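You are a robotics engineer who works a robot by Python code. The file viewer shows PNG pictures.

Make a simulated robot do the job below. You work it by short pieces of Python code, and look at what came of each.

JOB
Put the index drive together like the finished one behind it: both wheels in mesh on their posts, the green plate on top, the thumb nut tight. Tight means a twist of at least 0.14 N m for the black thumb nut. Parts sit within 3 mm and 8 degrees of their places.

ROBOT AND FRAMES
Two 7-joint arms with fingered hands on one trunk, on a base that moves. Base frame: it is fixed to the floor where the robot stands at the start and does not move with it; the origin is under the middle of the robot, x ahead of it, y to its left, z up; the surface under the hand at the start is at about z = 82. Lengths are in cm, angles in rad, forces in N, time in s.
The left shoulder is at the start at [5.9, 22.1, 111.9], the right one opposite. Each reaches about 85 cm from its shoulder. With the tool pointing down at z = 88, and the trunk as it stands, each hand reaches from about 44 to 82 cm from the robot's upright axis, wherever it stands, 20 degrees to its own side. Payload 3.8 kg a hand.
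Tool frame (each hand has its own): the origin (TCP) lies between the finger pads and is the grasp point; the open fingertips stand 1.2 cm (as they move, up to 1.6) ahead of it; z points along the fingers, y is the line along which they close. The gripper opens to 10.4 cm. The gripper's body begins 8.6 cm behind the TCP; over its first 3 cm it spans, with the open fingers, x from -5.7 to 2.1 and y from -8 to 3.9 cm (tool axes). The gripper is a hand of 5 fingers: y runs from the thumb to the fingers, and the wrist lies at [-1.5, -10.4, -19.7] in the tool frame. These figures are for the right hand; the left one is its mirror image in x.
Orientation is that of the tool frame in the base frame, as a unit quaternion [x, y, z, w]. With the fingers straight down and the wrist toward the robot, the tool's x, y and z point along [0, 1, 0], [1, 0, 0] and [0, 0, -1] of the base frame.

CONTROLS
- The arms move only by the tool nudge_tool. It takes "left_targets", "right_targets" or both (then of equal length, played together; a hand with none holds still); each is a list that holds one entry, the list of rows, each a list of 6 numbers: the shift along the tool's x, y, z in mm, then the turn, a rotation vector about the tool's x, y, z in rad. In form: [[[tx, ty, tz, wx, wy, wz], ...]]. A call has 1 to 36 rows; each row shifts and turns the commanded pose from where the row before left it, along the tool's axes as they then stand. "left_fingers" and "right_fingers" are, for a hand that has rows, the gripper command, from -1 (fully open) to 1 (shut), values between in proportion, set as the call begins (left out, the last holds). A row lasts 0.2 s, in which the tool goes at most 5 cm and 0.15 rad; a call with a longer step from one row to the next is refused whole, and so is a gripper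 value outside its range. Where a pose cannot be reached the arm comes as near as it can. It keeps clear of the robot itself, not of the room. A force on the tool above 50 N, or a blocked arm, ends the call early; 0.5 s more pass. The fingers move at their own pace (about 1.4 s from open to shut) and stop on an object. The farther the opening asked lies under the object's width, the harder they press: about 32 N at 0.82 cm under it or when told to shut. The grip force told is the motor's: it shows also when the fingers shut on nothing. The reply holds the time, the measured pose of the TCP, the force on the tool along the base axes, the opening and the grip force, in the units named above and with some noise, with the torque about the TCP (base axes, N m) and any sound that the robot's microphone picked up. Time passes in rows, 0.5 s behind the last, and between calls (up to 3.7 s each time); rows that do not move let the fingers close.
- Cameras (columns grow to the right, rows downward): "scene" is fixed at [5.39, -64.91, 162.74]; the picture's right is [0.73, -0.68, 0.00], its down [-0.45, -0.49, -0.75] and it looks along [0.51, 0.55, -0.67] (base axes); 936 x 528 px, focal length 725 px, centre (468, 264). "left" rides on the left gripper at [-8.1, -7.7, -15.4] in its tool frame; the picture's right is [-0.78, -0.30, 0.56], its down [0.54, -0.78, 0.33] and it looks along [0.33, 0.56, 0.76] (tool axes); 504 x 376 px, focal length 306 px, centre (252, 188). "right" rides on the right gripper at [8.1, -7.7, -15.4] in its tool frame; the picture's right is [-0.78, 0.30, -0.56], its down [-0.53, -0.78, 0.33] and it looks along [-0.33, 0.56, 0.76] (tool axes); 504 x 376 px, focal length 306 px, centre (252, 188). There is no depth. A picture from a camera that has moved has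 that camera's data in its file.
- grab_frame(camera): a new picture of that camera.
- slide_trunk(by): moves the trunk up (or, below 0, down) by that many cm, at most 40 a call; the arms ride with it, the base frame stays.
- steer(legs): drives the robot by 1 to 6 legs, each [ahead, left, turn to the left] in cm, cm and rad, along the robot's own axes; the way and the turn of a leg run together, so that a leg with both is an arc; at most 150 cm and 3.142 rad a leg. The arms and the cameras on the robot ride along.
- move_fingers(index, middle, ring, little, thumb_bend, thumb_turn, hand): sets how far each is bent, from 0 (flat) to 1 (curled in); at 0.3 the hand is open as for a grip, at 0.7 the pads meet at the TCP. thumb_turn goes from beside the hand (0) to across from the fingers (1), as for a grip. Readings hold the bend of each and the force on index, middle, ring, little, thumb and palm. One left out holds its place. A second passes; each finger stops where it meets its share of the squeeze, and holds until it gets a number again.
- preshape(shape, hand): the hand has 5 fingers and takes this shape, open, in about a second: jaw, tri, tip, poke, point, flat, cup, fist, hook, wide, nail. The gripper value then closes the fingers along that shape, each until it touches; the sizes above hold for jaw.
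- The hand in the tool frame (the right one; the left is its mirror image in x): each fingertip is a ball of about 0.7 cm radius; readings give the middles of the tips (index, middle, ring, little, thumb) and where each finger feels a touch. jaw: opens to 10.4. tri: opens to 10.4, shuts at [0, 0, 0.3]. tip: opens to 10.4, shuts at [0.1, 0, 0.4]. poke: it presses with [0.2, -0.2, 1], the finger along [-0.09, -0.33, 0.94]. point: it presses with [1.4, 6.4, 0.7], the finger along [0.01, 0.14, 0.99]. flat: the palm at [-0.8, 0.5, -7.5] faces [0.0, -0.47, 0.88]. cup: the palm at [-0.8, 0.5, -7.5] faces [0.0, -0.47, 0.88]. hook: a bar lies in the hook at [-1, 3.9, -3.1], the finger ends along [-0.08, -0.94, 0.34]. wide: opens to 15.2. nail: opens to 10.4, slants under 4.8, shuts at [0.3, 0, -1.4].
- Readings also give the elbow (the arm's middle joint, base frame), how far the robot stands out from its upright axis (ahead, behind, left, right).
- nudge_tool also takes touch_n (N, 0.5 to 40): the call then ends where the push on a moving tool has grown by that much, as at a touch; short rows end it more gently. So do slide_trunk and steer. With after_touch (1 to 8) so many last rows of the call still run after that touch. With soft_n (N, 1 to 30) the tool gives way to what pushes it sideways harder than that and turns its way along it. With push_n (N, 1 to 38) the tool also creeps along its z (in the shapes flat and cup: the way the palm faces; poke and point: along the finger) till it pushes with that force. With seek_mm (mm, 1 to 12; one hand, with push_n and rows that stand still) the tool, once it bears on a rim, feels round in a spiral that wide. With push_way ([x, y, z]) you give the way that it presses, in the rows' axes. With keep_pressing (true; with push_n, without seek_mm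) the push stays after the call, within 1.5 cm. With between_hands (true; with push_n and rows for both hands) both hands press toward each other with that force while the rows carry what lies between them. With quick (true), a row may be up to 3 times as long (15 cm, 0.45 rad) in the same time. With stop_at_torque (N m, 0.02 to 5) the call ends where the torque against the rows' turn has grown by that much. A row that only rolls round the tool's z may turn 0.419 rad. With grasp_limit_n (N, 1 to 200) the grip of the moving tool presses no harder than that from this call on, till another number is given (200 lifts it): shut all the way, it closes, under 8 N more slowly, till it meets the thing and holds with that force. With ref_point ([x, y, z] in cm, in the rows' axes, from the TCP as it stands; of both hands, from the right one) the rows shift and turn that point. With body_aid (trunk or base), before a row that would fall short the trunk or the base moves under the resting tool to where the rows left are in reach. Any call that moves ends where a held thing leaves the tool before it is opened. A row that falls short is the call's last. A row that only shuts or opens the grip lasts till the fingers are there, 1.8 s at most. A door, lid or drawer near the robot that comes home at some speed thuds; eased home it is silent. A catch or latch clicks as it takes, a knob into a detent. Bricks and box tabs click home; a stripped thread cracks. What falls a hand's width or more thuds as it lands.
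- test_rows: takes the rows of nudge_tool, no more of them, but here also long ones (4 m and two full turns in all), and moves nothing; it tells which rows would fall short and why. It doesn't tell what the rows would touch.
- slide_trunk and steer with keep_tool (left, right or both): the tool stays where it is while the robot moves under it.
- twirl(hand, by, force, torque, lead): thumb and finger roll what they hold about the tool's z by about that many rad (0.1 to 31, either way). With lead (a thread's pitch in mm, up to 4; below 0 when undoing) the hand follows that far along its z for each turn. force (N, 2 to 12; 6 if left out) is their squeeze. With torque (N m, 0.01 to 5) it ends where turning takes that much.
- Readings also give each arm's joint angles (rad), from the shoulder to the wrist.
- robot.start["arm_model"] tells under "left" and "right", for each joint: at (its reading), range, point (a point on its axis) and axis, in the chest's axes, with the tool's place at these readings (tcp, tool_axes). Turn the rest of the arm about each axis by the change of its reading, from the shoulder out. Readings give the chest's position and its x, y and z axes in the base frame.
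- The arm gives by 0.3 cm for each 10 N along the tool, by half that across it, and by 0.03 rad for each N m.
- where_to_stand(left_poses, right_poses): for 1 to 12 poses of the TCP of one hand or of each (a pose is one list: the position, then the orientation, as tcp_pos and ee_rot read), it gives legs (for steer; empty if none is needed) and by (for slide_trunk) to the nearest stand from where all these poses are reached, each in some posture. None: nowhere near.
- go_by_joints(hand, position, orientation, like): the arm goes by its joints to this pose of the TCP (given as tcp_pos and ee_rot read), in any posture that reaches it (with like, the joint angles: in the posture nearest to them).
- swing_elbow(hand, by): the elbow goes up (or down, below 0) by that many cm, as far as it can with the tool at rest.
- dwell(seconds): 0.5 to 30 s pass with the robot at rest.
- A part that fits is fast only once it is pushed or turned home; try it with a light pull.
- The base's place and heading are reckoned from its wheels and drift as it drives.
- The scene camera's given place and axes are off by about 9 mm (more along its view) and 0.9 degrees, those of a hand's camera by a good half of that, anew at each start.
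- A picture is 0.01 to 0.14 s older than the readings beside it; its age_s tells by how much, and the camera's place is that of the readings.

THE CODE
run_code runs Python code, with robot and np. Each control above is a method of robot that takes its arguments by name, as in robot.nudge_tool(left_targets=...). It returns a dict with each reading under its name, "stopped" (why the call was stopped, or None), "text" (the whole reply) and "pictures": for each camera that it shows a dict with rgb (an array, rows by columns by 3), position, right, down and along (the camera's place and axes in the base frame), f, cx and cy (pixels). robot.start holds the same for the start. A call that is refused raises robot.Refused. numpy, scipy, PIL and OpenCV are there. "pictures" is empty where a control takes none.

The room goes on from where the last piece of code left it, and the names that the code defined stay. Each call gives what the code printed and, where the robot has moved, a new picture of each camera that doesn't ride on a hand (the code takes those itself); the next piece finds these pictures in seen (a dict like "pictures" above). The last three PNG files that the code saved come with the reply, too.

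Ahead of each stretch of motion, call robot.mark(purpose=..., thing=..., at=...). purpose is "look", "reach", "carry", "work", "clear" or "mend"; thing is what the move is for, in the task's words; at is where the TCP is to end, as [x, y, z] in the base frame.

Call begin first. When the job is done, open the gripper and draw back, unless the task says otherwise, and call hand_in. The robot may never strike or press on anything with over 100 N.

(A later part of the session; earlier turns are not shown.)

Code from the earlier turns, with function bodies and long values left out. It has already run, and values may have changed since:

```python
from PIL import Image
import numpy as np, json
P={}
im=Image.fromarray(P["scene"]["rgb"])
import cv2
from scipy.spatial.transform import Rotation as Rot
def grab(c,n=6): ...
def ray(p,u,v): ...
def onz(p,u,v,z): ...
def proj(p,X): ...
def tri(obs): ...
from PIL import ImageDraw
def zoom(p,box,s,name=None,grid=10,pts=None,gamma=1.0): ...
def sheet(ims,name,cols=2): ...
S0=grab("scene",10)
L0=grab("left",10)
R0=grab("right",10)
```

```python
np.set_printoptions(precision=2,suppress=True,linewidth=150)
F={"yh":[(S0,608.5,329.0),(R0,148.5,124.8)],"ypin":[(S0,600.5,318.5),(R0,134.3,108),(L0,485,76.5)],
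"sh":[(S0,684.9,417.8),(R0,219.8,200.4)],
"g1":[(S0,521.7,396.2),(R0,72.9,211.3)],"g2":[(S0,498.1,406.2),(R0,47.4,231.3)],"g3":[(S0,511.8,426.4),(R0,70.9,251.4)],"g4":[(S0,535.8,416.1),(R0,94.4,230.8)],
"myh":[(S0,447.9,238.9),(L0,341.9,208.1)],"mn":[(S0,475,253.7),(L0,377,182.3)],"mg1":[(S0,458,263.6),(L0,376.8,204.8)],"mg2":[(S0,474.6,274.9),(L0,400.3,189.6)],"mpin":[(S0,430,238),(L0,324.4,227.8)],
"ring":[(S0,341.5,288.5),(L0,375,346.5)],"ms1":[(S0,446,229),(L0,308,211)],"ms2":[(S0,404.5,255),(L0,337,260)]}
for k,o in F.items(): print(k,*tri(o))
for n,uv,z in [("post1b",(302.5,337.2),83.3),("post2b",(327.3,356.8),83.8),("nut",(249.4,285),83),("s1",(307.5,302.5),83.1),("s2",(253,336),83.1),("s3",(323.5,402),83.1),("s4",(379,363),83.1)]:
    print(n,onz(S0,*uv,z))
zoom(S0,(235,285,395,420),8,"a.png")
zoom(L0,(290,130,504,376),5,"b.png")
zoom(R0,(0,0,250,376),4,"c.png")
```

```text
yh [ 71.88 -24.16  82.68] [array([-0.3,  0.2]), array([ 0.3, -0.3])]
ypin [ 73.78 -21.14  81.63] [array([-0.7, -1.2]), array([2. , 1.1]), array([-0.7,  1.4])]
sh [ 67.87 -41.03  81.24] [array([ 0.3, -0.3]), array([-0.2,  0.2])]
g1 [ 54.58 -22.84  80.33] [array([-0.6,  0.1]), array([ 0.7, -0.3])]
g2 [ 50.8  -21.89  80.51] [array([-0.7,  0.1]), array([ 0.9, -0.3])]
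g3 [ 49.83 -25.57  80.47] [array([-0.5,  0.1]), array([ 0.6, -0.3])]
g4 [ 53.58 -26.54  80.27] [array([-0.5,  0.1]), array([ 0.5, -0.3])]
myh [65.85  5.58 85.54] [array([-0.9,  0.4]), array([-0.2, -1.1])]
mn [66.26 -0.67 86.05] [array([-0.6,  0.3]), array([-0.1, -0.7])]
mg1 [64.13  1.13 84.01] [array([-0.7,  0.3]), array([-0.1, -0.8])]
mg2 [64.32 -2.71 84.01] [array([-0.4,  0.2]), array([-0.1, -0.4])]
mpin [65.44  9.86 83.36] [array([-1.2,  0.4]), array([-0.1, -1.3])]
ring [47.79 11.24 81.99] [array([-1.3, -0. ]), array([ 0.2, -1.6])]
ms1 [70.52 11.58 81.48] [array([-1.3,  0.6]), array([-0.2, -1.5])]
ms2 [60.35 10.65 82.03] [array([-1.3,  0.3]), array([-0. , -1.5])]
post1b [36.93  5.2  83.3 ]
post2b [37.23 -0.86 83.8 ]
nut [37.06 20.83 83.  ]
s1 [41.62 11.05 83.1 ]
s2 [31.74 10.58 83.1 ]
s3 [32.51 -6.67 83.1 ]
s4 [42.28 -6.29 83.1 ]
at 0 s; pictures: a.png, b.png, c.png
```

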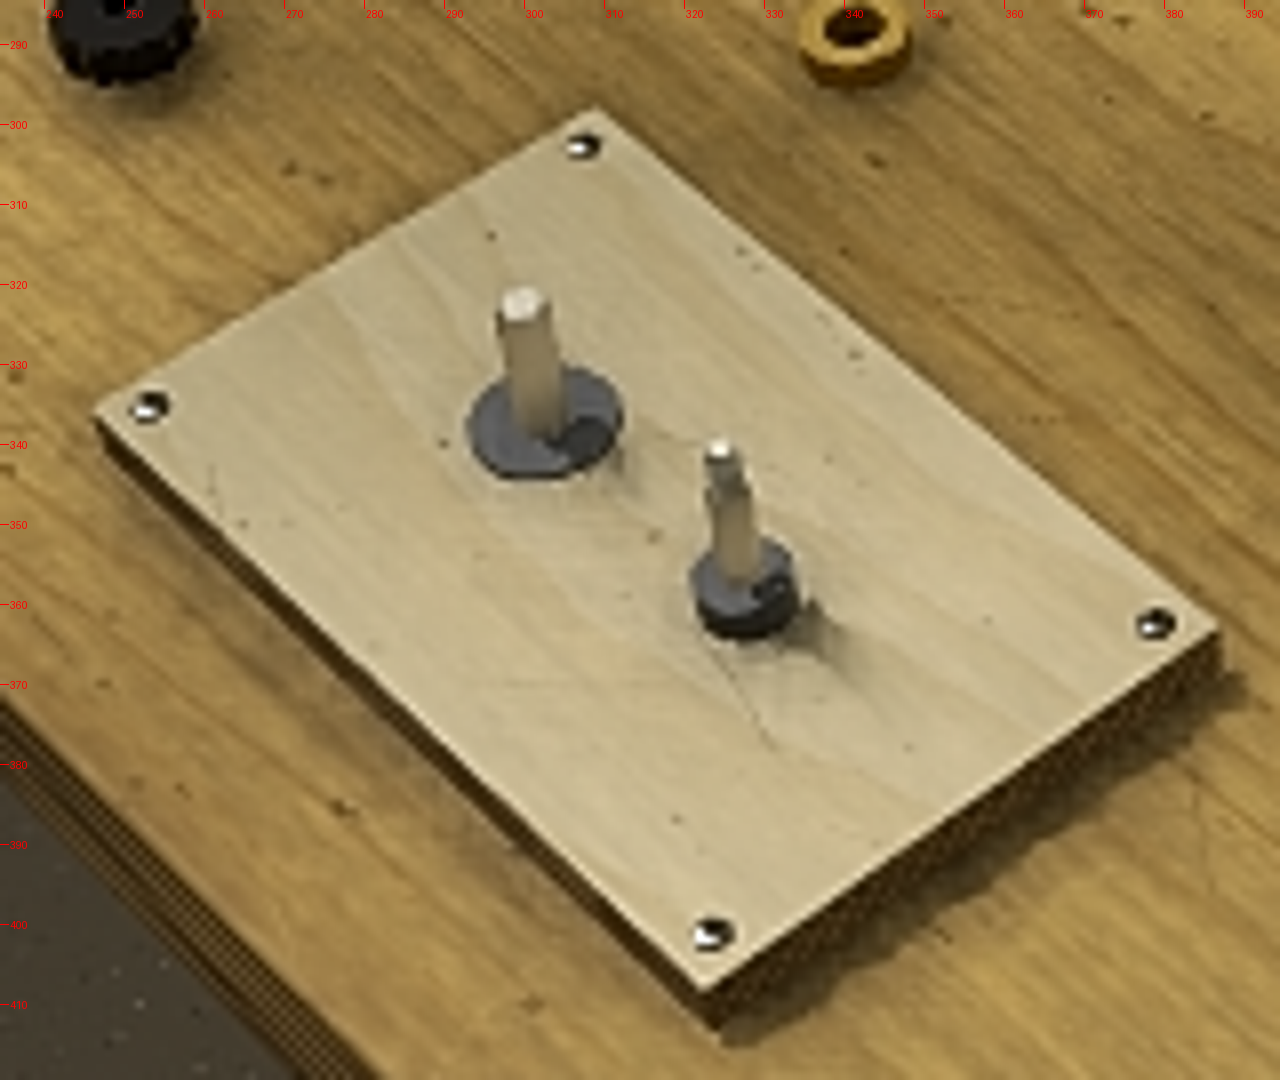

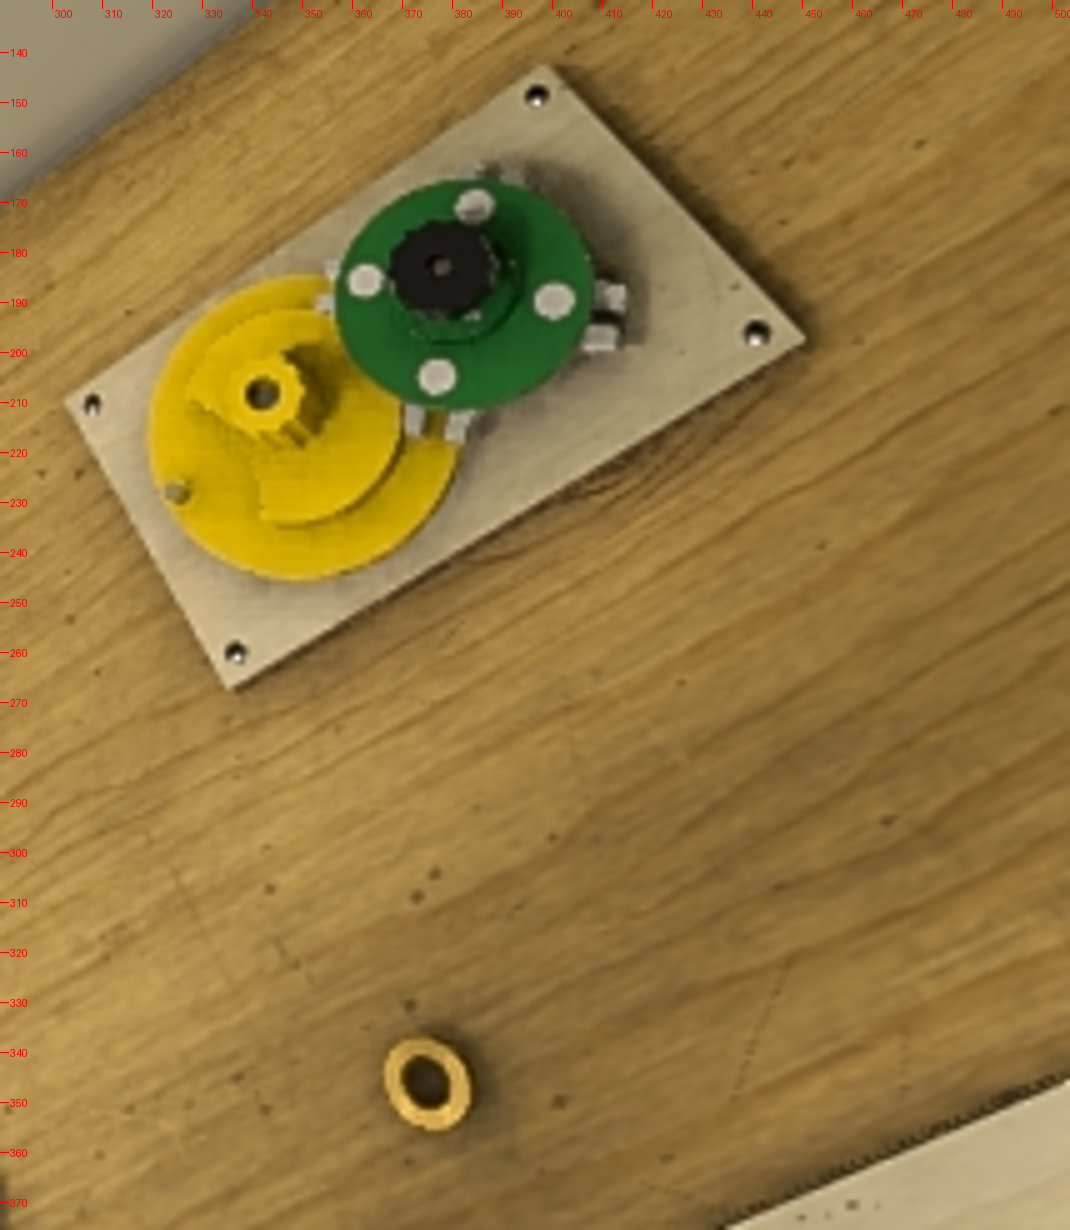

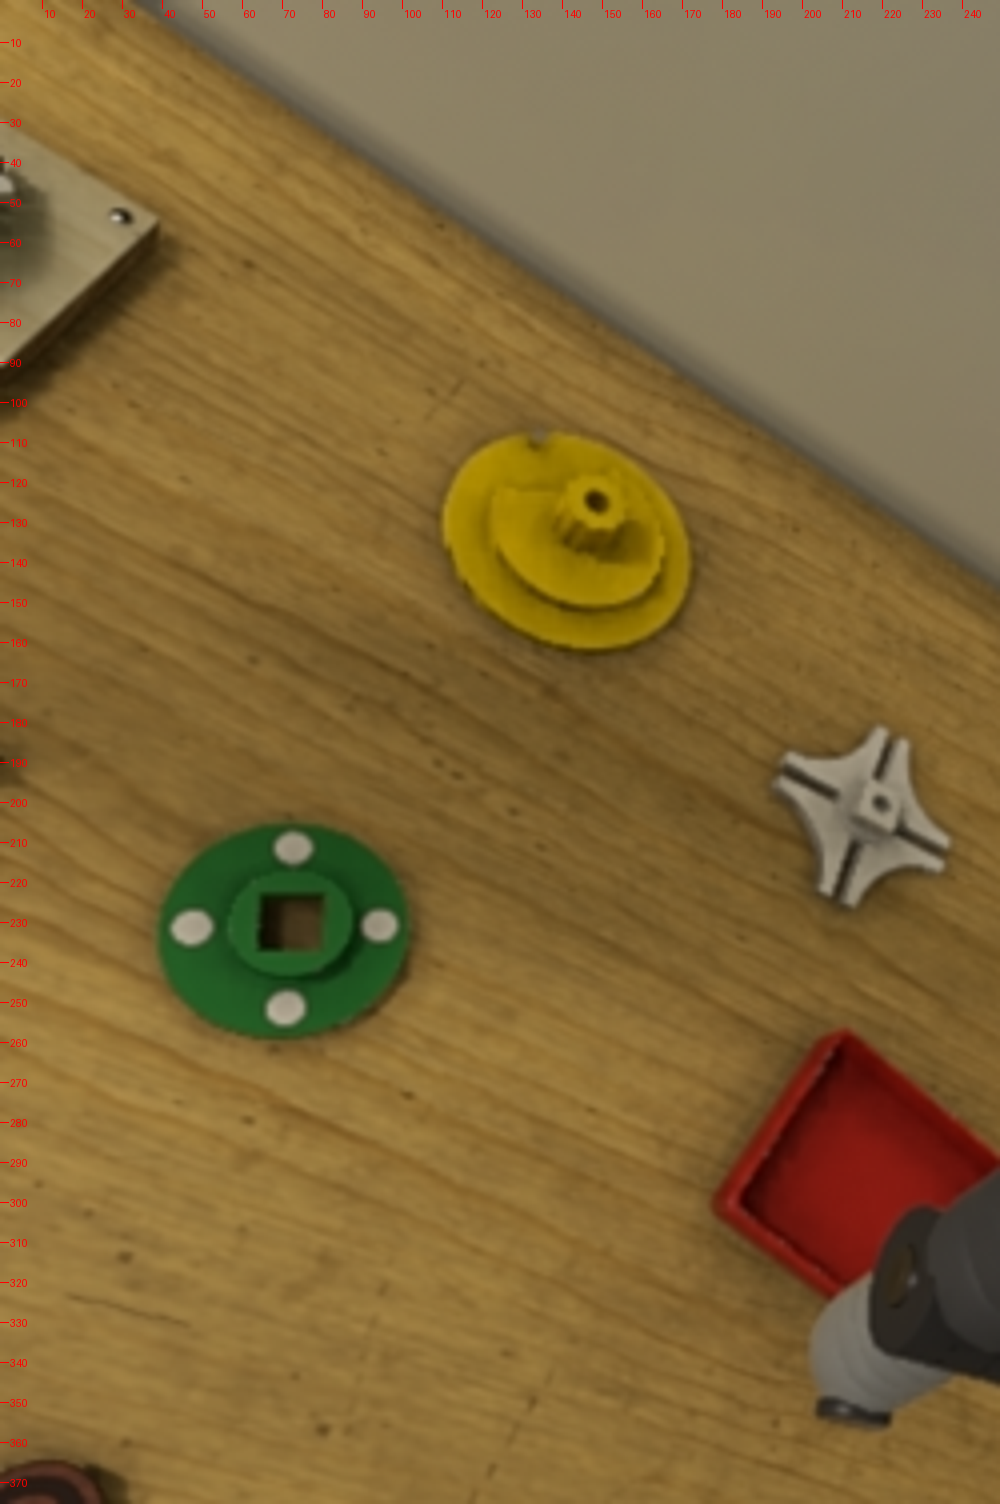

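```python
Rd=np.array([[0,1,0],[1,0,0],[0,0,-1.]])
def RY(deg): return Rot.from_euler('z',deg,degrees=True).as_matrix()@Rd
def quat(R): return Rot.from_matrix(R).as_quat().tolist()
st=robot.grab_frame(camera="scene"); print(st.keys()); print(st["text"])
ST0=robot.start
def pose(r,h): return np.array(r[h+"_tcp_pos"],float),Rot.from_quat(r[h+"_ee_rot"]).as_matrix()
def rel(p0,R0_,p1,R1): return list(R0_.T@(np.array(p1)-p0)*10)+list(Rot.from_matrix(R0_.T@R1).as_rotvec())
print("wall",onz(S0,600,280,80.5),onz(S0,900,460,80.5),onz(S0,300,100,81),onz(R0,150,72,80.3),onz(R0,60,15,80.3))
pR,RR=pose(ST0,"right")
for name,pos,yaws in [("yellow",[72,-24,83],[0,20,40]),("star",[68,-41,82.5],[-20,0,20]),("green",[52,-24,82],[0,20,45]),("post1",[38,6,85],[30,50,70,90]),("post2",[38,0,85],[30,50,70,90]),("nut",[38,22,82],[60,90])]:
    for y in yaws:
        up=np.array(pos)+[0,0,10]
        rows=[rel(pR,RR,up,RY(y)),rel(up,RY(y),pos,RY(y))]
        t=robot.test_rows(right_targets=[rows])
        print(name,y,t["text"][:400])
```

```text
dict_keys(['stopped', 'text', 'taken', 'pictures'])
taken
wall [ 81.47 -15.02  80.5 ] [ 83.37 -63.82  80.5 ] [77.71 69.39 81.  ] [ 83.48 -18.88  80.3 ] [81.69 -3.19 80.3 ]
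yellow 0 right hand would fall short: row 2 (row 2: joint 1, 2 at its end (1 is at the shoulder); short by 5.1 cm and 0.0 rad; another posture of the arm reaches the last pose; with body_aid the robot looks for a place from which the rows are in reach)
right fingertips at the last pose, as now bent (base frame): [[77.8, -23.3, 82.7], [77.9, -25.0, 82.6], [77.9, -26.7, 83.0], [77.7, -28.2, 84.9], [66.1, -23
yellow 20 right hand would fall short: row 2 (row 2: joint 1, 2 at its end (1 is at the shoulder); short by 5.9 cm and 0.0 rad; another posture of the arm reaches the last pose; with body_aid the robot looks for a place from which the rows are in reach)
right fingertips at the last pose, as now bent (base frame): [[77.2, -21.4, 82.7], [77.9, -22.9, 82.6], [78.5, -24.5, 83.0], [78.8, -26.0, 84.9], [66.4, -26
yellow 40 right hand would fall short: row 1, 2 (row 1: joint 1, 2 at its end (1 is at the shoulder); short by 1.1 cm and 0.017 rad; another posture of the arm reaches the last pose; with body_aid the robot looks for a place from which the rows are in reach)
right fingertips at the last pose, as now bent (base frame): [[76.0, -19.7, 82.7], [77.2, -21.0, 82.6], [78.3, -22.3, 83.0], [79.1, -23.6, 84.9], [67.4
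star -20 every row is in reach
right fingertips at the last pose, as now bent (base frame): [[73.6, -42.4, 82.2], [73.1, -44.0, 82.1], [72.6, -45.6, 82.5], [71.9, -46.9, 84.4], [62.4, -38.9, 82.3]]
star 0 every row is in reach
right fingertips at the last pose, as now bent (base frame): [[73.8, -40.3, 82.2], [73.9, -42.0, 82.1], [73.9, -43.7, 82.5], [73.7, -45.2, 84.4], [62.1, -40.9, 82.3]]
star 20 every row is in reach
right fingertips at the last pose, as now bent (base frame): [[73.2, -38.4, 82.2], [73.9, -39.9, 82.1], [74.5, -41.5, 82.5], [74.8, -43.0, 84.4], [62.4, -43.0, 82.3]]
green 0 every row is in reach
right fingertips at the last pose, as now bent (base frame): [[57.8, -23.3, 81.7], [57.9, -25.0, 81.6], [57.9, -26.7, 82.0], [57.7, -28.2, 83.9], [46.1, -23.9, 81.8]]
green 20 every row is in reach
right fingertips at the last pose, as now bent (base frame): [[57.2, -21.4, 81.7], [57.9, -23.0, 81.6], [58.5, -24.6, 82.0], [58.8, -26.0, 83.9], [46.4, -26.0, 81.8]]
green 45 every row is in reach
right fingertips at the last pose, as now bent (base frame): [[55.6, -19.4, 81.7], [56.9, -20.5, 81.6], [58.1, -21.7, 82.0], [59.0, -22.9, 83.9], [47.8, -28.1, 81.8]]
post1 30 right hand would fall short: row 1, 2 (row 1: joint 1, 2 at its end (1 is at the shoulder); short by 3.1 cm and 0.035 rad; another posture of the arm reaches the last pose; with body_aid the robot looks for a place from which the rows are in reach)
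right fingertips at the last pose, as now bent (base frame): [[42.7, 9.5, 84.7], [43.6, 8.1, 84.6], [44.5, 6.6, 85.0], [45.0, 5.2, 86.9], [32.8, 3.1, 8
post1 50 right hand would fall short: row 2 (row 2: joint 1, 2 at its end (1 is at the shoulder); short by 9.0 cm and 0.0 rad; another posture of the arm reaches the last pose; with body_aid the robot looks for a place from which the rows are in reach)
right fingertips at the last pose, as now bent (base frame): [[41.2, 10.9, 84.7], [42.6, 9.9, 84.6], [43.9, 8.8, 85.0], [44.9, 7.7, 86.9], [34.2, 1.5, 84.8]
post1 70 right hand would fall short: row 2 (row 2: joint 1, 2 at its end (1 is at the shoulder); short by 3.1 cm and 0.0 rad; another posture of the arm reaches the last pose; with body_aid the robot looks for a place from which the rows are in reach)
right fingertips at the last pose, as now bent (base frame): [[39.4, 11.7, 84.7], [41.0, 11.2, 84.6], [42.6, 10.6, 85.0], [43.9, 9.9, 86.9], [35.9, 0.5, 84.
post1 90 right hand would fall short: row 2 (row 2: joint 1, 2 at its end (1 is at the shoulder); short by 5.8 cm and 0.0 rad; another posture of the arm reaches the last pose; with body_aid the robot looks for a place from which the rows are in reach)
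right fingertips at the last pose, as now bent (base frame): [[37.4, 11.9, 84.7], [39.1, 12.0, 84.6], [40.8, 12.0, 85.0], [42.3, 11.8, 86.9], [38.0, 0.2, 84
post2 30 every row is in reach
right fingertips at the last pose, as now bent (base frame): [[42.7, 3.5, 84.7], [43.6, 2.1, 84.6], [44.5, 0.6, 85.0], [45.0, -0.8, 86.9], [32.8, -2.9, 84.8]]
post2 50 every row is in reach
right fingertips at the last pose, as now bent (base frame): [[41.2, 4.9, 84.7], [42.6, 3.9, 84.6], [43.9, 2.8, 85.0], [44.9, 1.7, 86.9], [34.2, -4.5, 84.8]]
post2 70 every row is in reach
right fingertips at the last pose, as now bent (base frame): [[39.4, 5.7, 84.7], [41.0, 5.2, 84.6], [42.6, 4.6, 85.0], [43.9, 3.9, 86.9], [35.9, -5.5, 84.8]]
post2 90 every row is in reach
right fingertips at the last pose, as now bent (base frame): [[37.4, 5.9, 84.7], [39.1, 6.0, 84.6], [40.8, 6.0, 85.0], [42.3, 5.8, 86.9], [38.0, -5.8, 84.8]]
nut 60 right hand would fall short: row 1, 2 (row 1: joint 1, 2 at its end (1 is at the shoulder); short by 18.1 cm and 0.314 rad; another posture of the arm reaches the last pose; with body_aid the robot looks for a place from which the rows are in reach)
right fingertips at the last pose, as now bent (base frame): [[40.3, 27.4, 81.7], [41.9, 26.6, 81.6], [43.3, 25.8, 82.0], [44.5, 24.8, 83.9], [35.0, 1
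nut 90 right hand would fall short: row 1, 2 (row 1: joint 1, 2 at its end (1 is at the shoulder); short by 16.5 cm and 0.436 rad; another posture of the arm reaches the last pose; with body_aid the robot looks for a place from which the rows are in reach)
right fingertips at the last pose, as now bent (base frame): [[37.3, 27.9, 81.7], [39.0, 28.0, 81.6], [40.7, 28.0, 82.0], [42.3, 27.8, 83.9], [38.0, 1
at 0 s; pictures: scene
```

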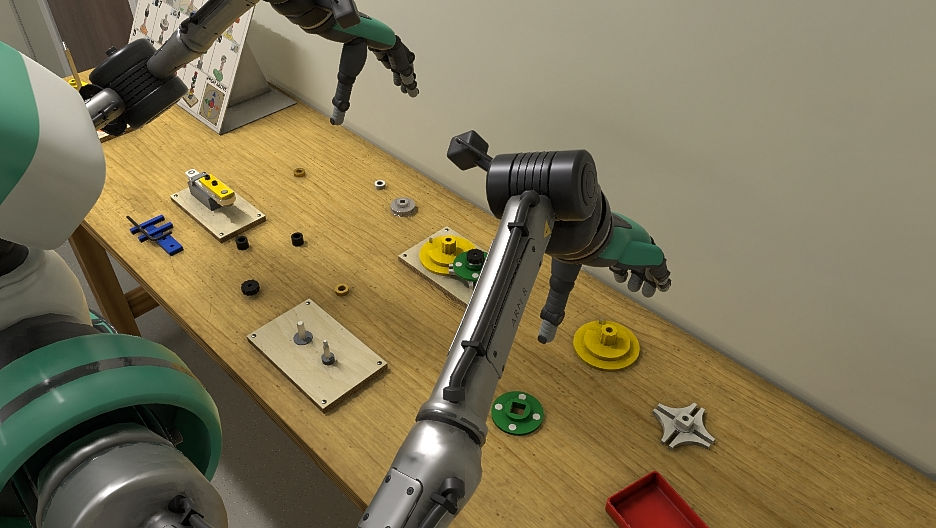

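```python
from scipy.optimize import least_squares
AM=robot.start["arm_model"]
def chest(r): return np.array(r["chest position"],float),np.array(r["chest axes"],float).T
def fk(h,q,ch,allp=False):
    m=AM[h];R=np.eye(3);t=np.zeros(3);pts=[]
    for i in range(7):
        a=np.array(m["axis"][i]);a=a/np.linalg.norm(a);p=np.array(m["point"][i])
        pts.append(R@p+t)
        Ri=Rot.from_rotvec(a*(q[i]-m["at"][i])).as_matrix()
        t=t+R@(p-Ri@p);R=R@Ri
    cp,cR=ch
    P=cR@(R@np.array(m["tcp"])+t)+cp; Q=cR@R@np.array(m["tool_axes"]).T
    if allp: return P,Q,np.array([cR@x+cp for x in pts])
    return P,Q
CH=chest(ST0)
print(fk("right",ST0["right_joint angles"],CH),fk("left",ST0["left_joint angles"],CH))
def ik(h,pos,R,q0,ch,w=0.02):
    rg=np.array(AM[h]["range"]);q0=np.clip(q0,rg[:,0]+.02,rg[:,1]-.02)
    def f(q):
        P,Q=fk(h,q,ch);return np.r_[P-pos,20*Rot.from_matrix(Q.T@R).as_rotvec(),w*(q-q0)]
    s=least_squares(f,q0,bounds=(rg[:,0]+.01,rg[:,1]-.01));return s.x,np.linalg.norm(s.fun[:6])
def sols(h,pos,R,ch,n=25):
    rg=np.array(AM[h]["range"]);out=[]
    for i in range(n):
        q,e=ik(h,np.array(pos,float),R,np.random.uniform(rg[:,0],rg[:,1]),ch)
        if e<.1: out.append((np.min(np.minimum(q-rg[:,0],rg[:,1]-q)),q,fk(h,q,ch,True)[2][3]))
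    out.sort(key=lambda x:-x[0]);return out
for name,pos,y in [("yellow",[72,-24,83],10),("yellow",[72,-24,83],30),("star",[68,-41,82],0),("post1",[38,6,85],45),("post1",[38,6,85],65),("post2",[38,0,85],45)]:
    print(name,y)
    for m,q,e in sols("right",pos,RY(y),CH,16)[:5]: print("  ",round(m,2),q,e)
```

```text
(array([ 48.76, -34.45, 111.55]), array([[-0.,  1., -0.],
       [ 1.,  0., -0.],
       [-0., -0., -1.]])) (array([ 53.97,   7.01, 114.22]), array([[-0.,  1., -0.],
       [ 1.,  0., -0.],
       [-0., -0., -1.]]))
yellow 10
   0.83 [ 1.14  0.43 -0.6   1.02  0.7  -1.12  0.06] [ 29.78 -32.81  98.45]
   0.79 [ 1.11  0.39 -0.51  1.02  0.64 -1.15  0.02] [ 29.74 -31.92  97.73]
   0.32 [ 1.06 -0.08  0.31  1.02 -0.05 -1.27 -0.4 ] [ 30.42 -20.85  95.78]
   0.2 [ 1.76  0.61 -1.92  1.02 -1.59  0.67 -2.81] [ 31.55 -36.6  111.29]
   0.15 [ 1.5   0.63 -1.42  1.02 -1.91  0.85 -2.85] [ 30.7  -37.01 106.35]
yellow 30
   0.8 [ 1.31  0.5  -0.9   0.84  1.23 -1.02 -0.39] [ 30.98 -34.31 102.47]
   0.42 [ 1.16  0.02  0.3   0.84  0.2  -1.32 -0.76] [ 31.83 -23.59  98.14]
   0.39 [ 1.16  0.3  -0.31  0.84 -2.39  1.21  2.61] [ 31.   -30.    98.74]
   0.28 [ 1.25  0.45 -0.71  0.84 -2.06  1.08  2.72] [ 30.91 -33.22 101.06]
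   0.11 [ 1.49 -0.29  1.36  0.84  2.43  1.22  1.97] [ 34.   -16.51 105.42]
star 0
   1.04 [ 1.36  0.92 -1.24  1.07  1.26 -0.84  0.17] [ 24.84 -43.72 105.36]
   0.44 [ 1.08  0.04  0.66  1.07 -0.13 -1.3  -0.61] [ 30.26 -25.07  95.72]
   0.07 [ 1.7   0.92 -1.83  1.07 -1.58  0.66 -2.93] [ 25.75 -43.84 110.25]
   0.01 [ 1.97  0.82 -2.37  1.07 -1.19  0.48 -2.99] [ 27.31 -42.17 114.79]
   0.01 [-1.    2.56  0.24  1.07 -0.33  0.31  2.84] [ 29.85 -37.8  118.92]
post1 45
   0.3 [ 0.39  0.03 -0.71  2.21  0.19 -1.7   0.05] [ 14.49 -21.28  83.87]
   0.3 [ 0.72  0.33 -0.94  2.21  0.47 -1.57  0.43] [ 22.2  -29.57  88.62]
   0.3 [ 1.05  0.5  -1.21  2.21  0.64 -1.4   0.7 ] [ 27.36 -33.77  95.49]
   0.3 [ 1.18  0.53 -1.32  2.21  0.69 -1.34  0.78] [ 28.8  -34.62  98.3 ]
   0.3 [ 1.22  0.54 -1.35  2.21  0.71 -1.32  0.81] [ 29.21 -34.82  99.2 ]
post1 65
   0.37 [ 1.26  0.6  -1.35  2.15  0.98 -1.12  0.37] [ 29.08 -36.24 100.51]
   0.37 [ 1.37  0.61 -1.45  2.15  1.01 -1.05  0.43] [ 29.93 -36.61 102.98]
   0.37 [ 2.17  0.42 -2.19  2.15 -2.02  0.47 -2.27] [ 31.77 -32.03 121.92]
   0.37 [ 0.53  0.16 -0.7   2.15  0.57 -1.64 -0.14] [ 18.27 -24.95  85.43]
   0.27 [ 0.4  -0.02 -0.59  2.15  0.42 -1.74 -0.32] [ 14.85 -20.04  84.05]
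post2 45
   0.18 [ 0.34  0.18 -0.57  2.33  0.33 -1.7   0.01] [ 13.22 -25.88  83.74]
   0.18 [ 0.88  0.68 -1.03  2.33  0.69 -1.39  0.55] [ 23.01 -38.52  94.47]
   0.18 [ 1.59  0.79 -1.68  2.33  0.84 -1.05  0.92] [ 28.19 -41.02 108.16]
   0.08 [-1.07  2.47  1.02  2.33 -2.28  0.79 -1.93] [ 29.63 -38.35 118.4 ]
   0.07 [ 2.5   0.31 -2.5   2.33  0.64 -0.46  1.81] [ 28.1  -29.54 129.78]
at 0 s; pictures: none, as the robot has not moved
```

```python
qs=np.array(ST0["right_joint angles"])
tgt=np.array([70.5,-24.5,97.]);
q1,e=ik("right",tgt,RY(20),np.array([1.55,0.6,-1.2,1.1,1.2,-1.0,0.0]),CH); print(q1,e,fk("right",q1,CH,True)[2][3])
for s in np.linspace(0,1,9):
    P_,Q_,pp=fk("right",qs+(q1-qs)*s,CH,True); print(round(s,2),P_,Q_[:,2],P_+Q_@[0,7,0],pp[3])
print([robot.grab_frame(camera="right")["pictures"]["right"]["position"] for i in range(4)])
def ortho(p,x0,x1,y0,y1,z,res=0.05):
    xs=np.arange(x1,x0,-res);ys=np.arange(y1,y0,-res)
    X,Y=np.meshgrid(xs,ys,indexing='ij')
    uv=proj(p,np.stack([X,Y,np.full_like(X,z)],-1)).astype(np.float32)
    return cv2.remap(p["rgb"],uv[...,0],uv[...,1],cv2.INTER_CUBIC)
Image.fromarray(ortho(S0,22,86,-60,40,81,0.07)).save("a.png")
Image.fromarray(ortho(R0,22,86,-60,40,81,0.07)).save("b.png")
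Image.fromarray(ortho(L0,22,86,-60,40,81,0.07)).save("c.png")
```

```text
[ 1.6   0.68 -1.15  1.11  1.3  -1.16  0.02] 3.873468481301093e-06 [ 30.3  -38.47 109.66]
0.0 [ 48.76 -34.45 111.55] [-0. -0. -1.] [ 55.76 -34.44 111.55] [  9.16 -49.07 123.4 ]
0.12 [ 49.85 -41.09 110.52] [ 0.05  0.11 -0.99] [ 56.8  -41.83 110.81] [  7.87 -50.67 118.98]
0.25 [ 51.18 -45.28 107.44] [ 0.08  0.21 -0.97] [ 58.08 -46.44 107.78] [  8.24 -51.39 114.39]
0.38 [ 53.4  -46.5  103.29] [ 0.08  0.29 -0.95] [ 60.3  -47.68 103.54] [ 10.23 -51.22 110.24]
0.5 [ 56.58 -44.78  99.25] [ 0.06  0.34 -0.94] [ 63.53 -45.63  99.36] [ 13.57 -50.16 107.07]
0.62 [ 60.32 -40.72  96.23] [ 0.02  0.34 -0.94] [ 67.32 -40.93  96.26] [ 17.81 -48.26 105.31]
0.75 [ 64.09 -35.27  94.75] [-0.02  0.29 -0.96] [ 71.06 -34.63  94.77] [ 22.4  -45.59 105.19]
0.88 [ 67.51 -29.53  94.99] [-0.04  0.18 -0.98] [ 74.34 -27.99  95.02] [ 26.74 -42.29 106.7 ]
1.0 [ 70.5 -24.5  97. ] [-0.  0. -1.] [ 77.08 -22.11  97.  ] [ 30.3  -38.47 109.66]
[array([ 41.14, -26.15, 126.78]), array([ 41.14, -26.15, 126.78]), array([ 41.14, -26.15, 126.78]), array([ 41.14, -26.15, 126.78])]
at 0 s; pictures: a.png, b.png, c.png
```

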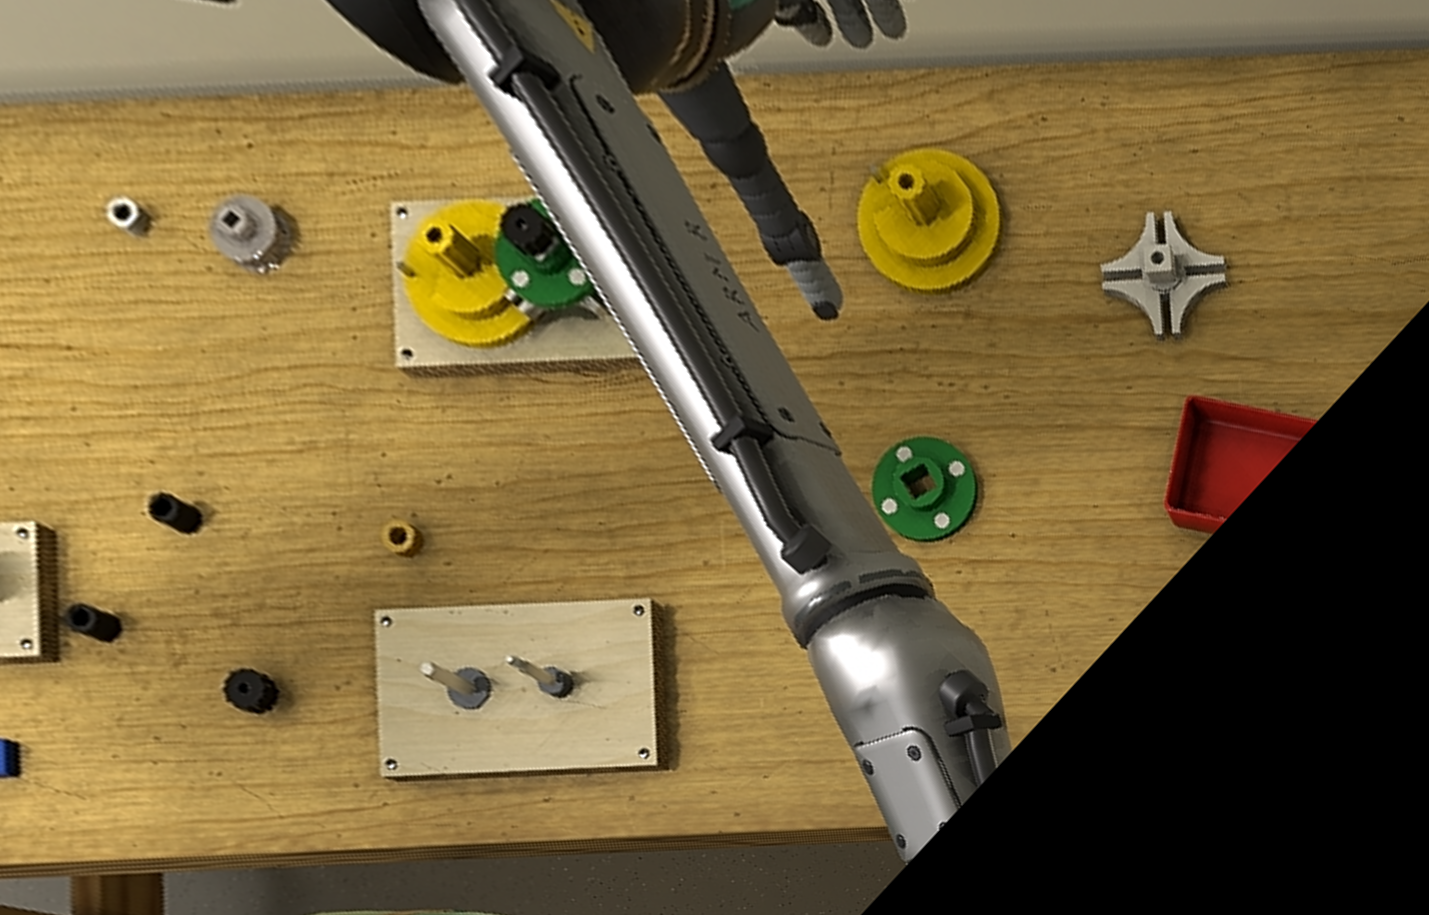

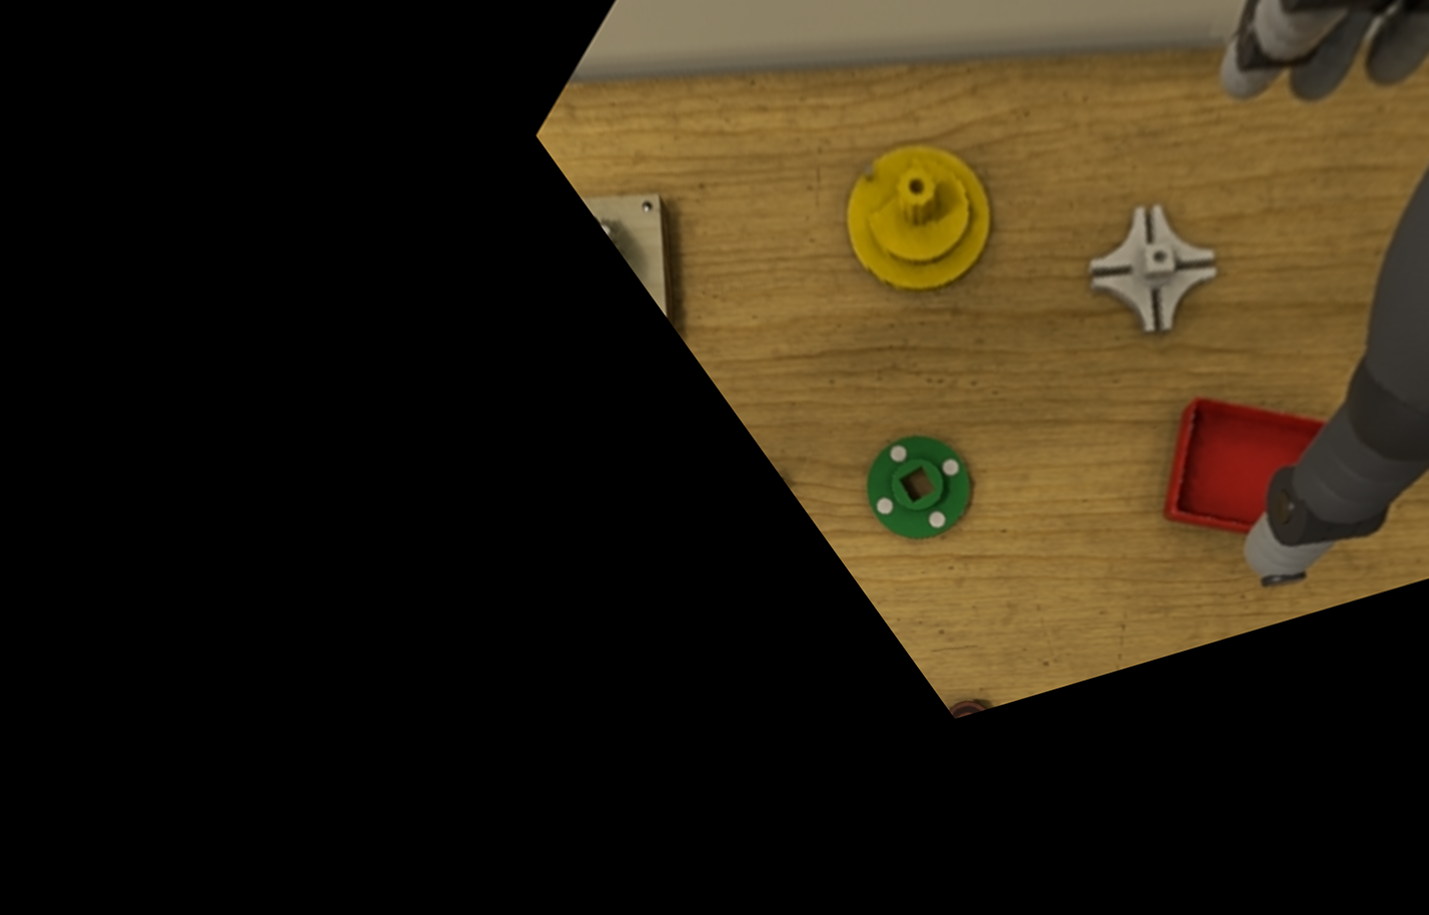

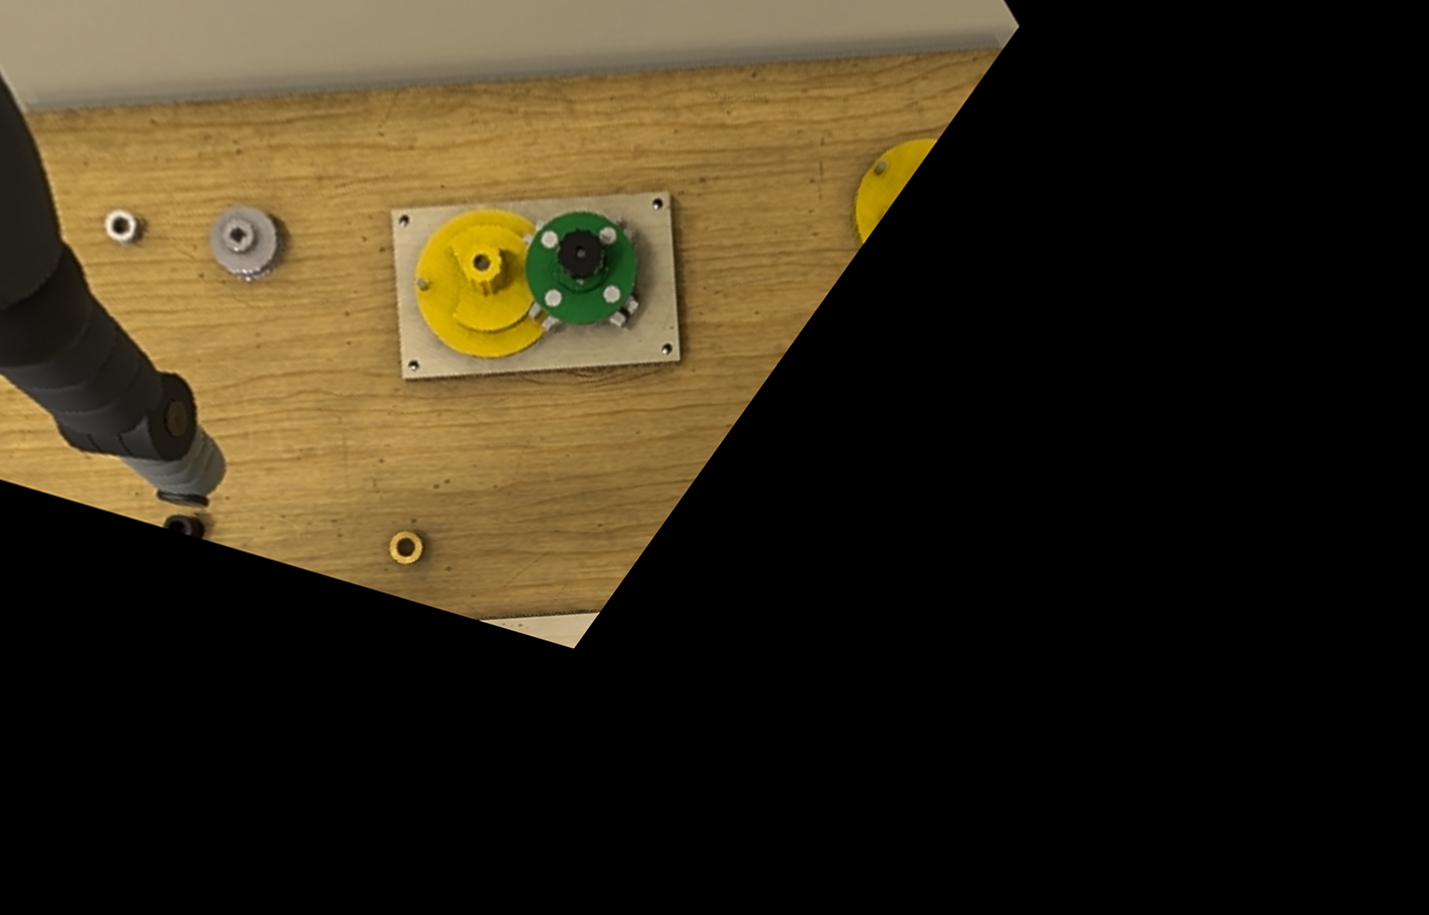

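```python
V={"S0":S0,"L0":L0,"R0":R0}
for k,c in [("S0","scene"),("L0","left"),("R0","right")]: V[k]["cam"]=c
V["R0"]["r"]=ST0;V["L0"]["r"]=ST0
def show(r,h="right"):
    print("t",r.get("time"),"stopped:",r["stopped"])
    P_,Q_=pose(r,h)
    print(h,"tcp",P_,"yaw %.1f"%np.degrees(np.arctan2(Q_[1,1],Q_[0,1])),"z",Q_[:,2].round(3),"F",r[h+"_contact_force"],"M",r[h+"_moment"],"open",r[h+"_opening"],"grip",r[h+"_gripper_force"])
    print("  ff",r[h+"_finger forces"],"tips",r[h+"_fingertips"],"q",r[h+"_joint angles"])
    known=("time","left_","right_","trunk travel","robot x","stands out","chest")
    for l in r["text"].split("\n"):
        if not l.startswith(known) or "touch" in l: print("  >",l)
def snap(name,c,r,n=6):
    p=grab(c,n);p["cam"]=c;p["r"]=r;V[name]=p;return p
robot.mark(purpose="reach",thing="yellow wheel",at=[71.5,-24.2,83.0])
r=robot.preshape(shape="tri",hand="right"); show(r)
r=robot.go_by_joints(hand="right",position=[69.5,-24.8,96.0],orientation=quat(RY(20)),like=[1.55,0.68,-1.15,1.15,1.3,-1.16,0.02]); show(r)
print(r["text"])
R1=snap("R1","right",r);S1=snap("S1","scene",r)
zoom(R1,(0,0,504,376),3,"a.png",grid=20)
```

```text
t 0.9 stopped: None
right tcp [ 48.75 -34.37 111.51] yaw 0.0 z [ 0.  0. -1.] F [0.4, -0.2, 0.0] M [-0.01, -0.02, -0.03] open 10.2 grip 0.0
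  ff [0.0, 0.1, 0.0, 0.0, 0.1, 0.0] tips [[0.89, 5.79, 0.32], [-0.89, 5.9, 0.41], [-2.51, -0.73, -5.29], [-3.75, -0.8, -5.45], [0.08, -5.9, 0.23]] q [0.127, 1.936, 0.433, 1.937, 1.74, -1.206, 0.532]
t 4.1 stopped: None
right tcp [ 69.66 -24.85  96.01] yaw 20.2 z [-0.  0. -1.] F [-0.3, -1.4, -0.5] M [-0.01, 0.0, 0.02] open 10.2 grip 0.1
  ff [0.0, 0.0, 0.0, 0.1, 0.1, 0.0] tips [[0.89, 5.79, 0.32], [-0.89, 5.9, 0.41], [-2.49, -0.82, -5.41], [-3.7, -0.92, -6.26], [-0.05, -5.94, 0.19]] q [1.534, 0.712, -1.084, 1.169, 1.264, -1.176, 0.031]
time: 4.1
left_tcp_pos: [54.06, 7.23, 114.15]
left_ee_rot: [0.707, 0.707, 0.0, 0.0]
left_contact_force: [0.0, 0.1, -0.4]
left_moment: [-0.03, 0.01, -0.01]
left_opening: 10.37
left_gripper_force: 0.1
left_shape: jaw
left_bend: [0.3, 0.3, 0.3, 0.3, 0.3, 0.97]
left_finger forces: [0.0, 0.1, 0.1, 0.0, 0.1, 0.1]
left_fingertips: [[-0.59, 5.86, 0.3], [1.1, 5.88, 0.44], [2.82, 6.01, -0.02], [4.29, 5.77, -1.94], [0.07, -5.86, 0.24]]
left_joint angles: [1.749, 0.449, -0.916, 1.693, 1.007, -1.925, 0.949]
left_elbow: [33.52, 32.57, 113.86]
right_tcp_pos: [69.66, -24.85, 96.01]
right_ee_rot: [0.572, 0.82, 0.001, -0.002]
right_contact_force: [-0.3, -1.4, -0.5]
right_moment: [-0.01, 0.0, 0.02]
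right_opening: 10.2
right_gripper_force: 0.1
right_shape: tri
right_bend: [0.31, 0.3, 0.95, 0.96, 0.3, 0.97]
right_finger forces: [0.0, 0.0, 0.0, 0.1, 0.1, 0.0]
right_fingertips: [[0.89, 5.79, 0.32], [-0.89, 5.9, 0.41], [-2.49, -0.82, -5.41], [-3.7, -0.92, -6.26], [-0.05, -5.94, 0.19]]
right_joint angles: [1.534, 0.712, -1.084, 1.169, 1.264, -1.176, 0.031]
right_elbow: [29.26, -39.12, 108.31]
trunk travel left (down, up): [-20.0, 25.6]
robot x, y, heading: [0.37, 0.12, -0.001]
stands out: [77.3, 36.0, 40.3, 46.6]
chest position: [2.03, -0.14, 112.6]
chest axes: [[0.9851, 0.0001, -0.1722], [0.0, 1.0, 0.0001], [0.1722, -0.0001, 0.9851]]
at 4 s; pictures: scene, a.png
```

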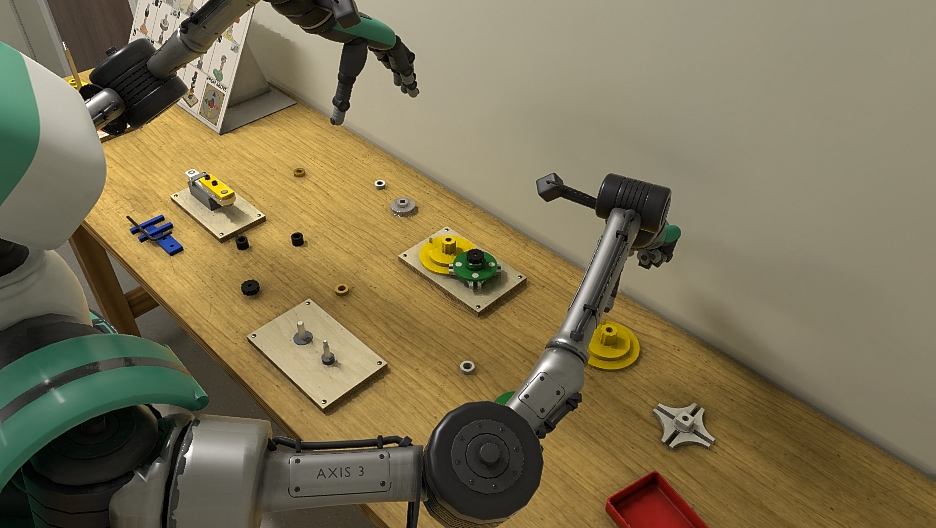

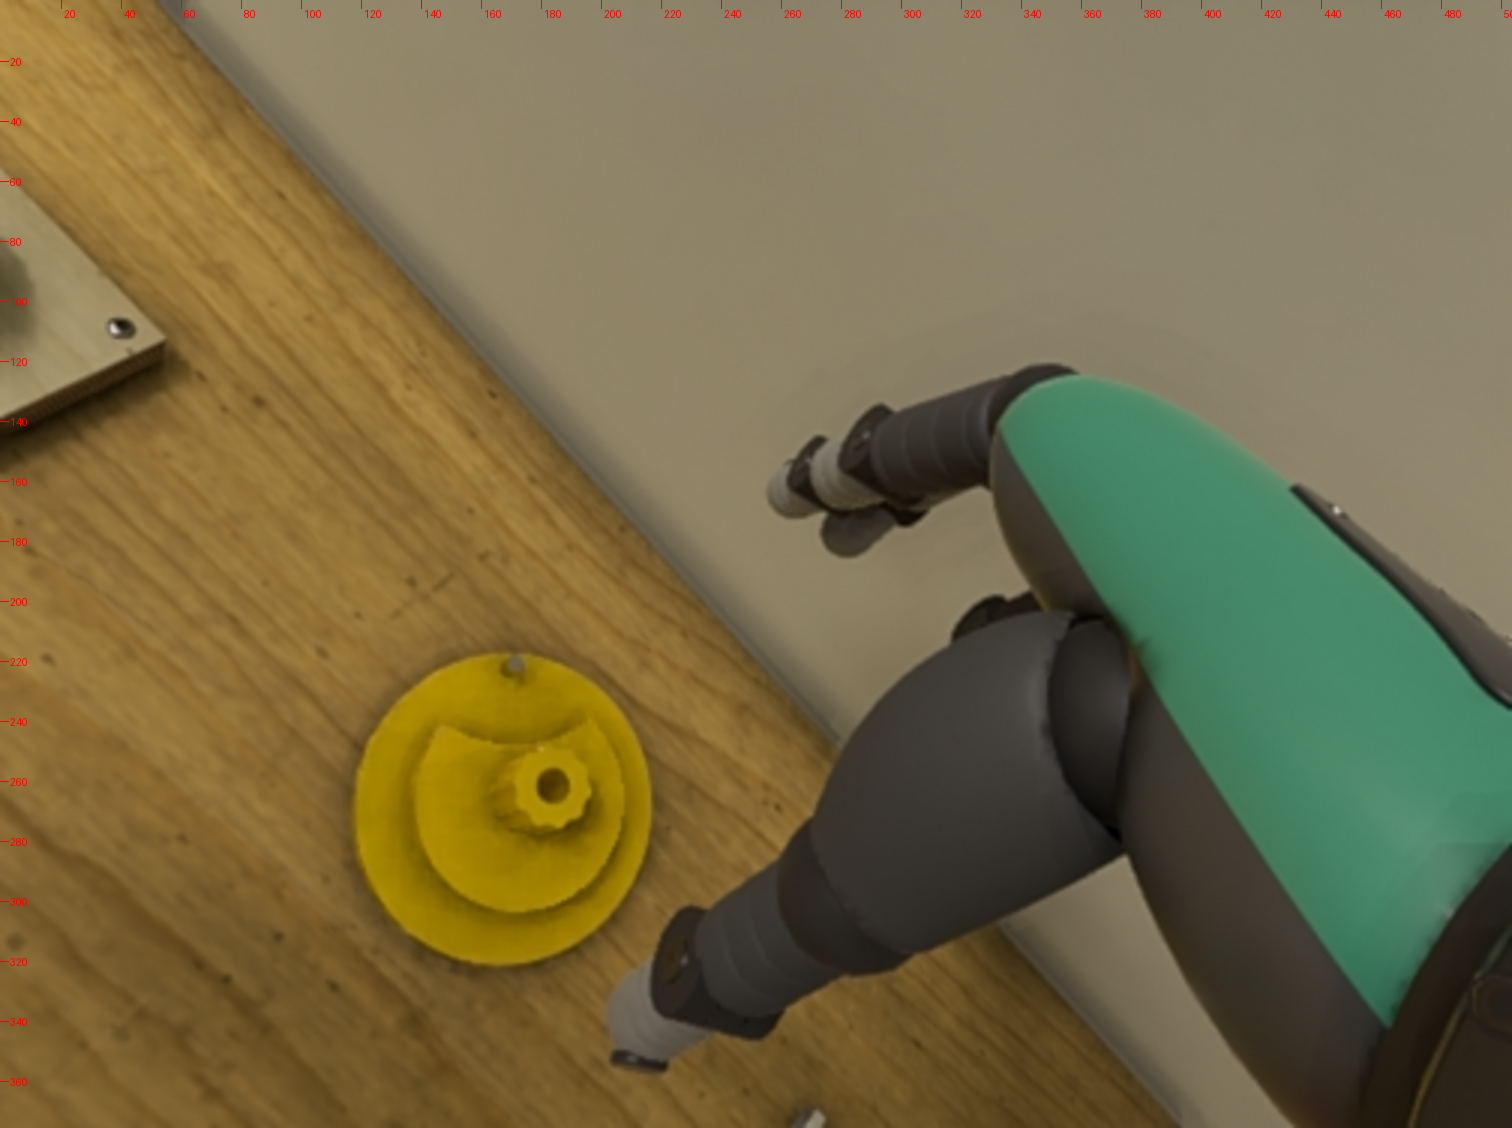

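```python
def tipsW(r,h):
    P_,Q_=pose(r,h); return np.array(r[h+"_fingertips"])@Q_.T+P_
def circ(c,rad,n=40,R=np.eye(3),a0=0,a1=360):
    a=np.radians(np.linspace(a0,a1,n,endpoint=(a1-a0<360))); return np.array(c)+(np.stack([np.cos(a),np.sin(a),0*a],1)*rad)@R.T
def ballpts(p,c,rad=0.7,n=24):
    d=c-p["position"];d/=np.linalg.norm(d);a=np.cross(d,[1,0,0]);a/=np.linalg.norm(a);b=np.cross(d,a)
    return proj(p,circ(c,rad,n,np.stack([a,b,d],1)))
def tipov(p,r,h): return np.vstack([ballpts(p,c) for c in tipsW(r,h)])
sheet([zoom(R1,(245,135,315,195),11,pts=tipov(R1,R1["r"],"right"),gamma=.7),zoom(R1,(190,305,260,365),11,pts=tipov(R1,R1["r"],"right"),gamma=.7),
zoom(R0,(245,140,325,200),10,pts=tipov(R0,ST0,"right"),gamma=.7),zoom(L0,(175,145,245,205),11,pts=tipov(L0,ST0,"left"),gamma=.7)],"a.png")
sheet([zoom(S0,(525,305,575,355),12,pts=tipov(S0,ST0,"right"),gamma=.7),zoom(S0,(620,255,680,305),12,pts=tipov(S0,ST0,"right"),gamma=.7),
zoom(S0,(315,90,365,140),12,pts=tipov(S0,ST0,"left"),gamma=.7),zoom(S0,(380,55,430,105),12,pts=tipov(S0,ST0,"left"),gamma=.7)],"b.png")
sheet([zoom(R1,(140,210,220,290),10),zoom(S1,(430,235,530,320),9),zoom(R1,(20,90,70,130),12),zoom(R0,(10,35,60,75),12)],"c.png")
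```

```text
at 4 s; pictures: a.png, b.png, c.png
```

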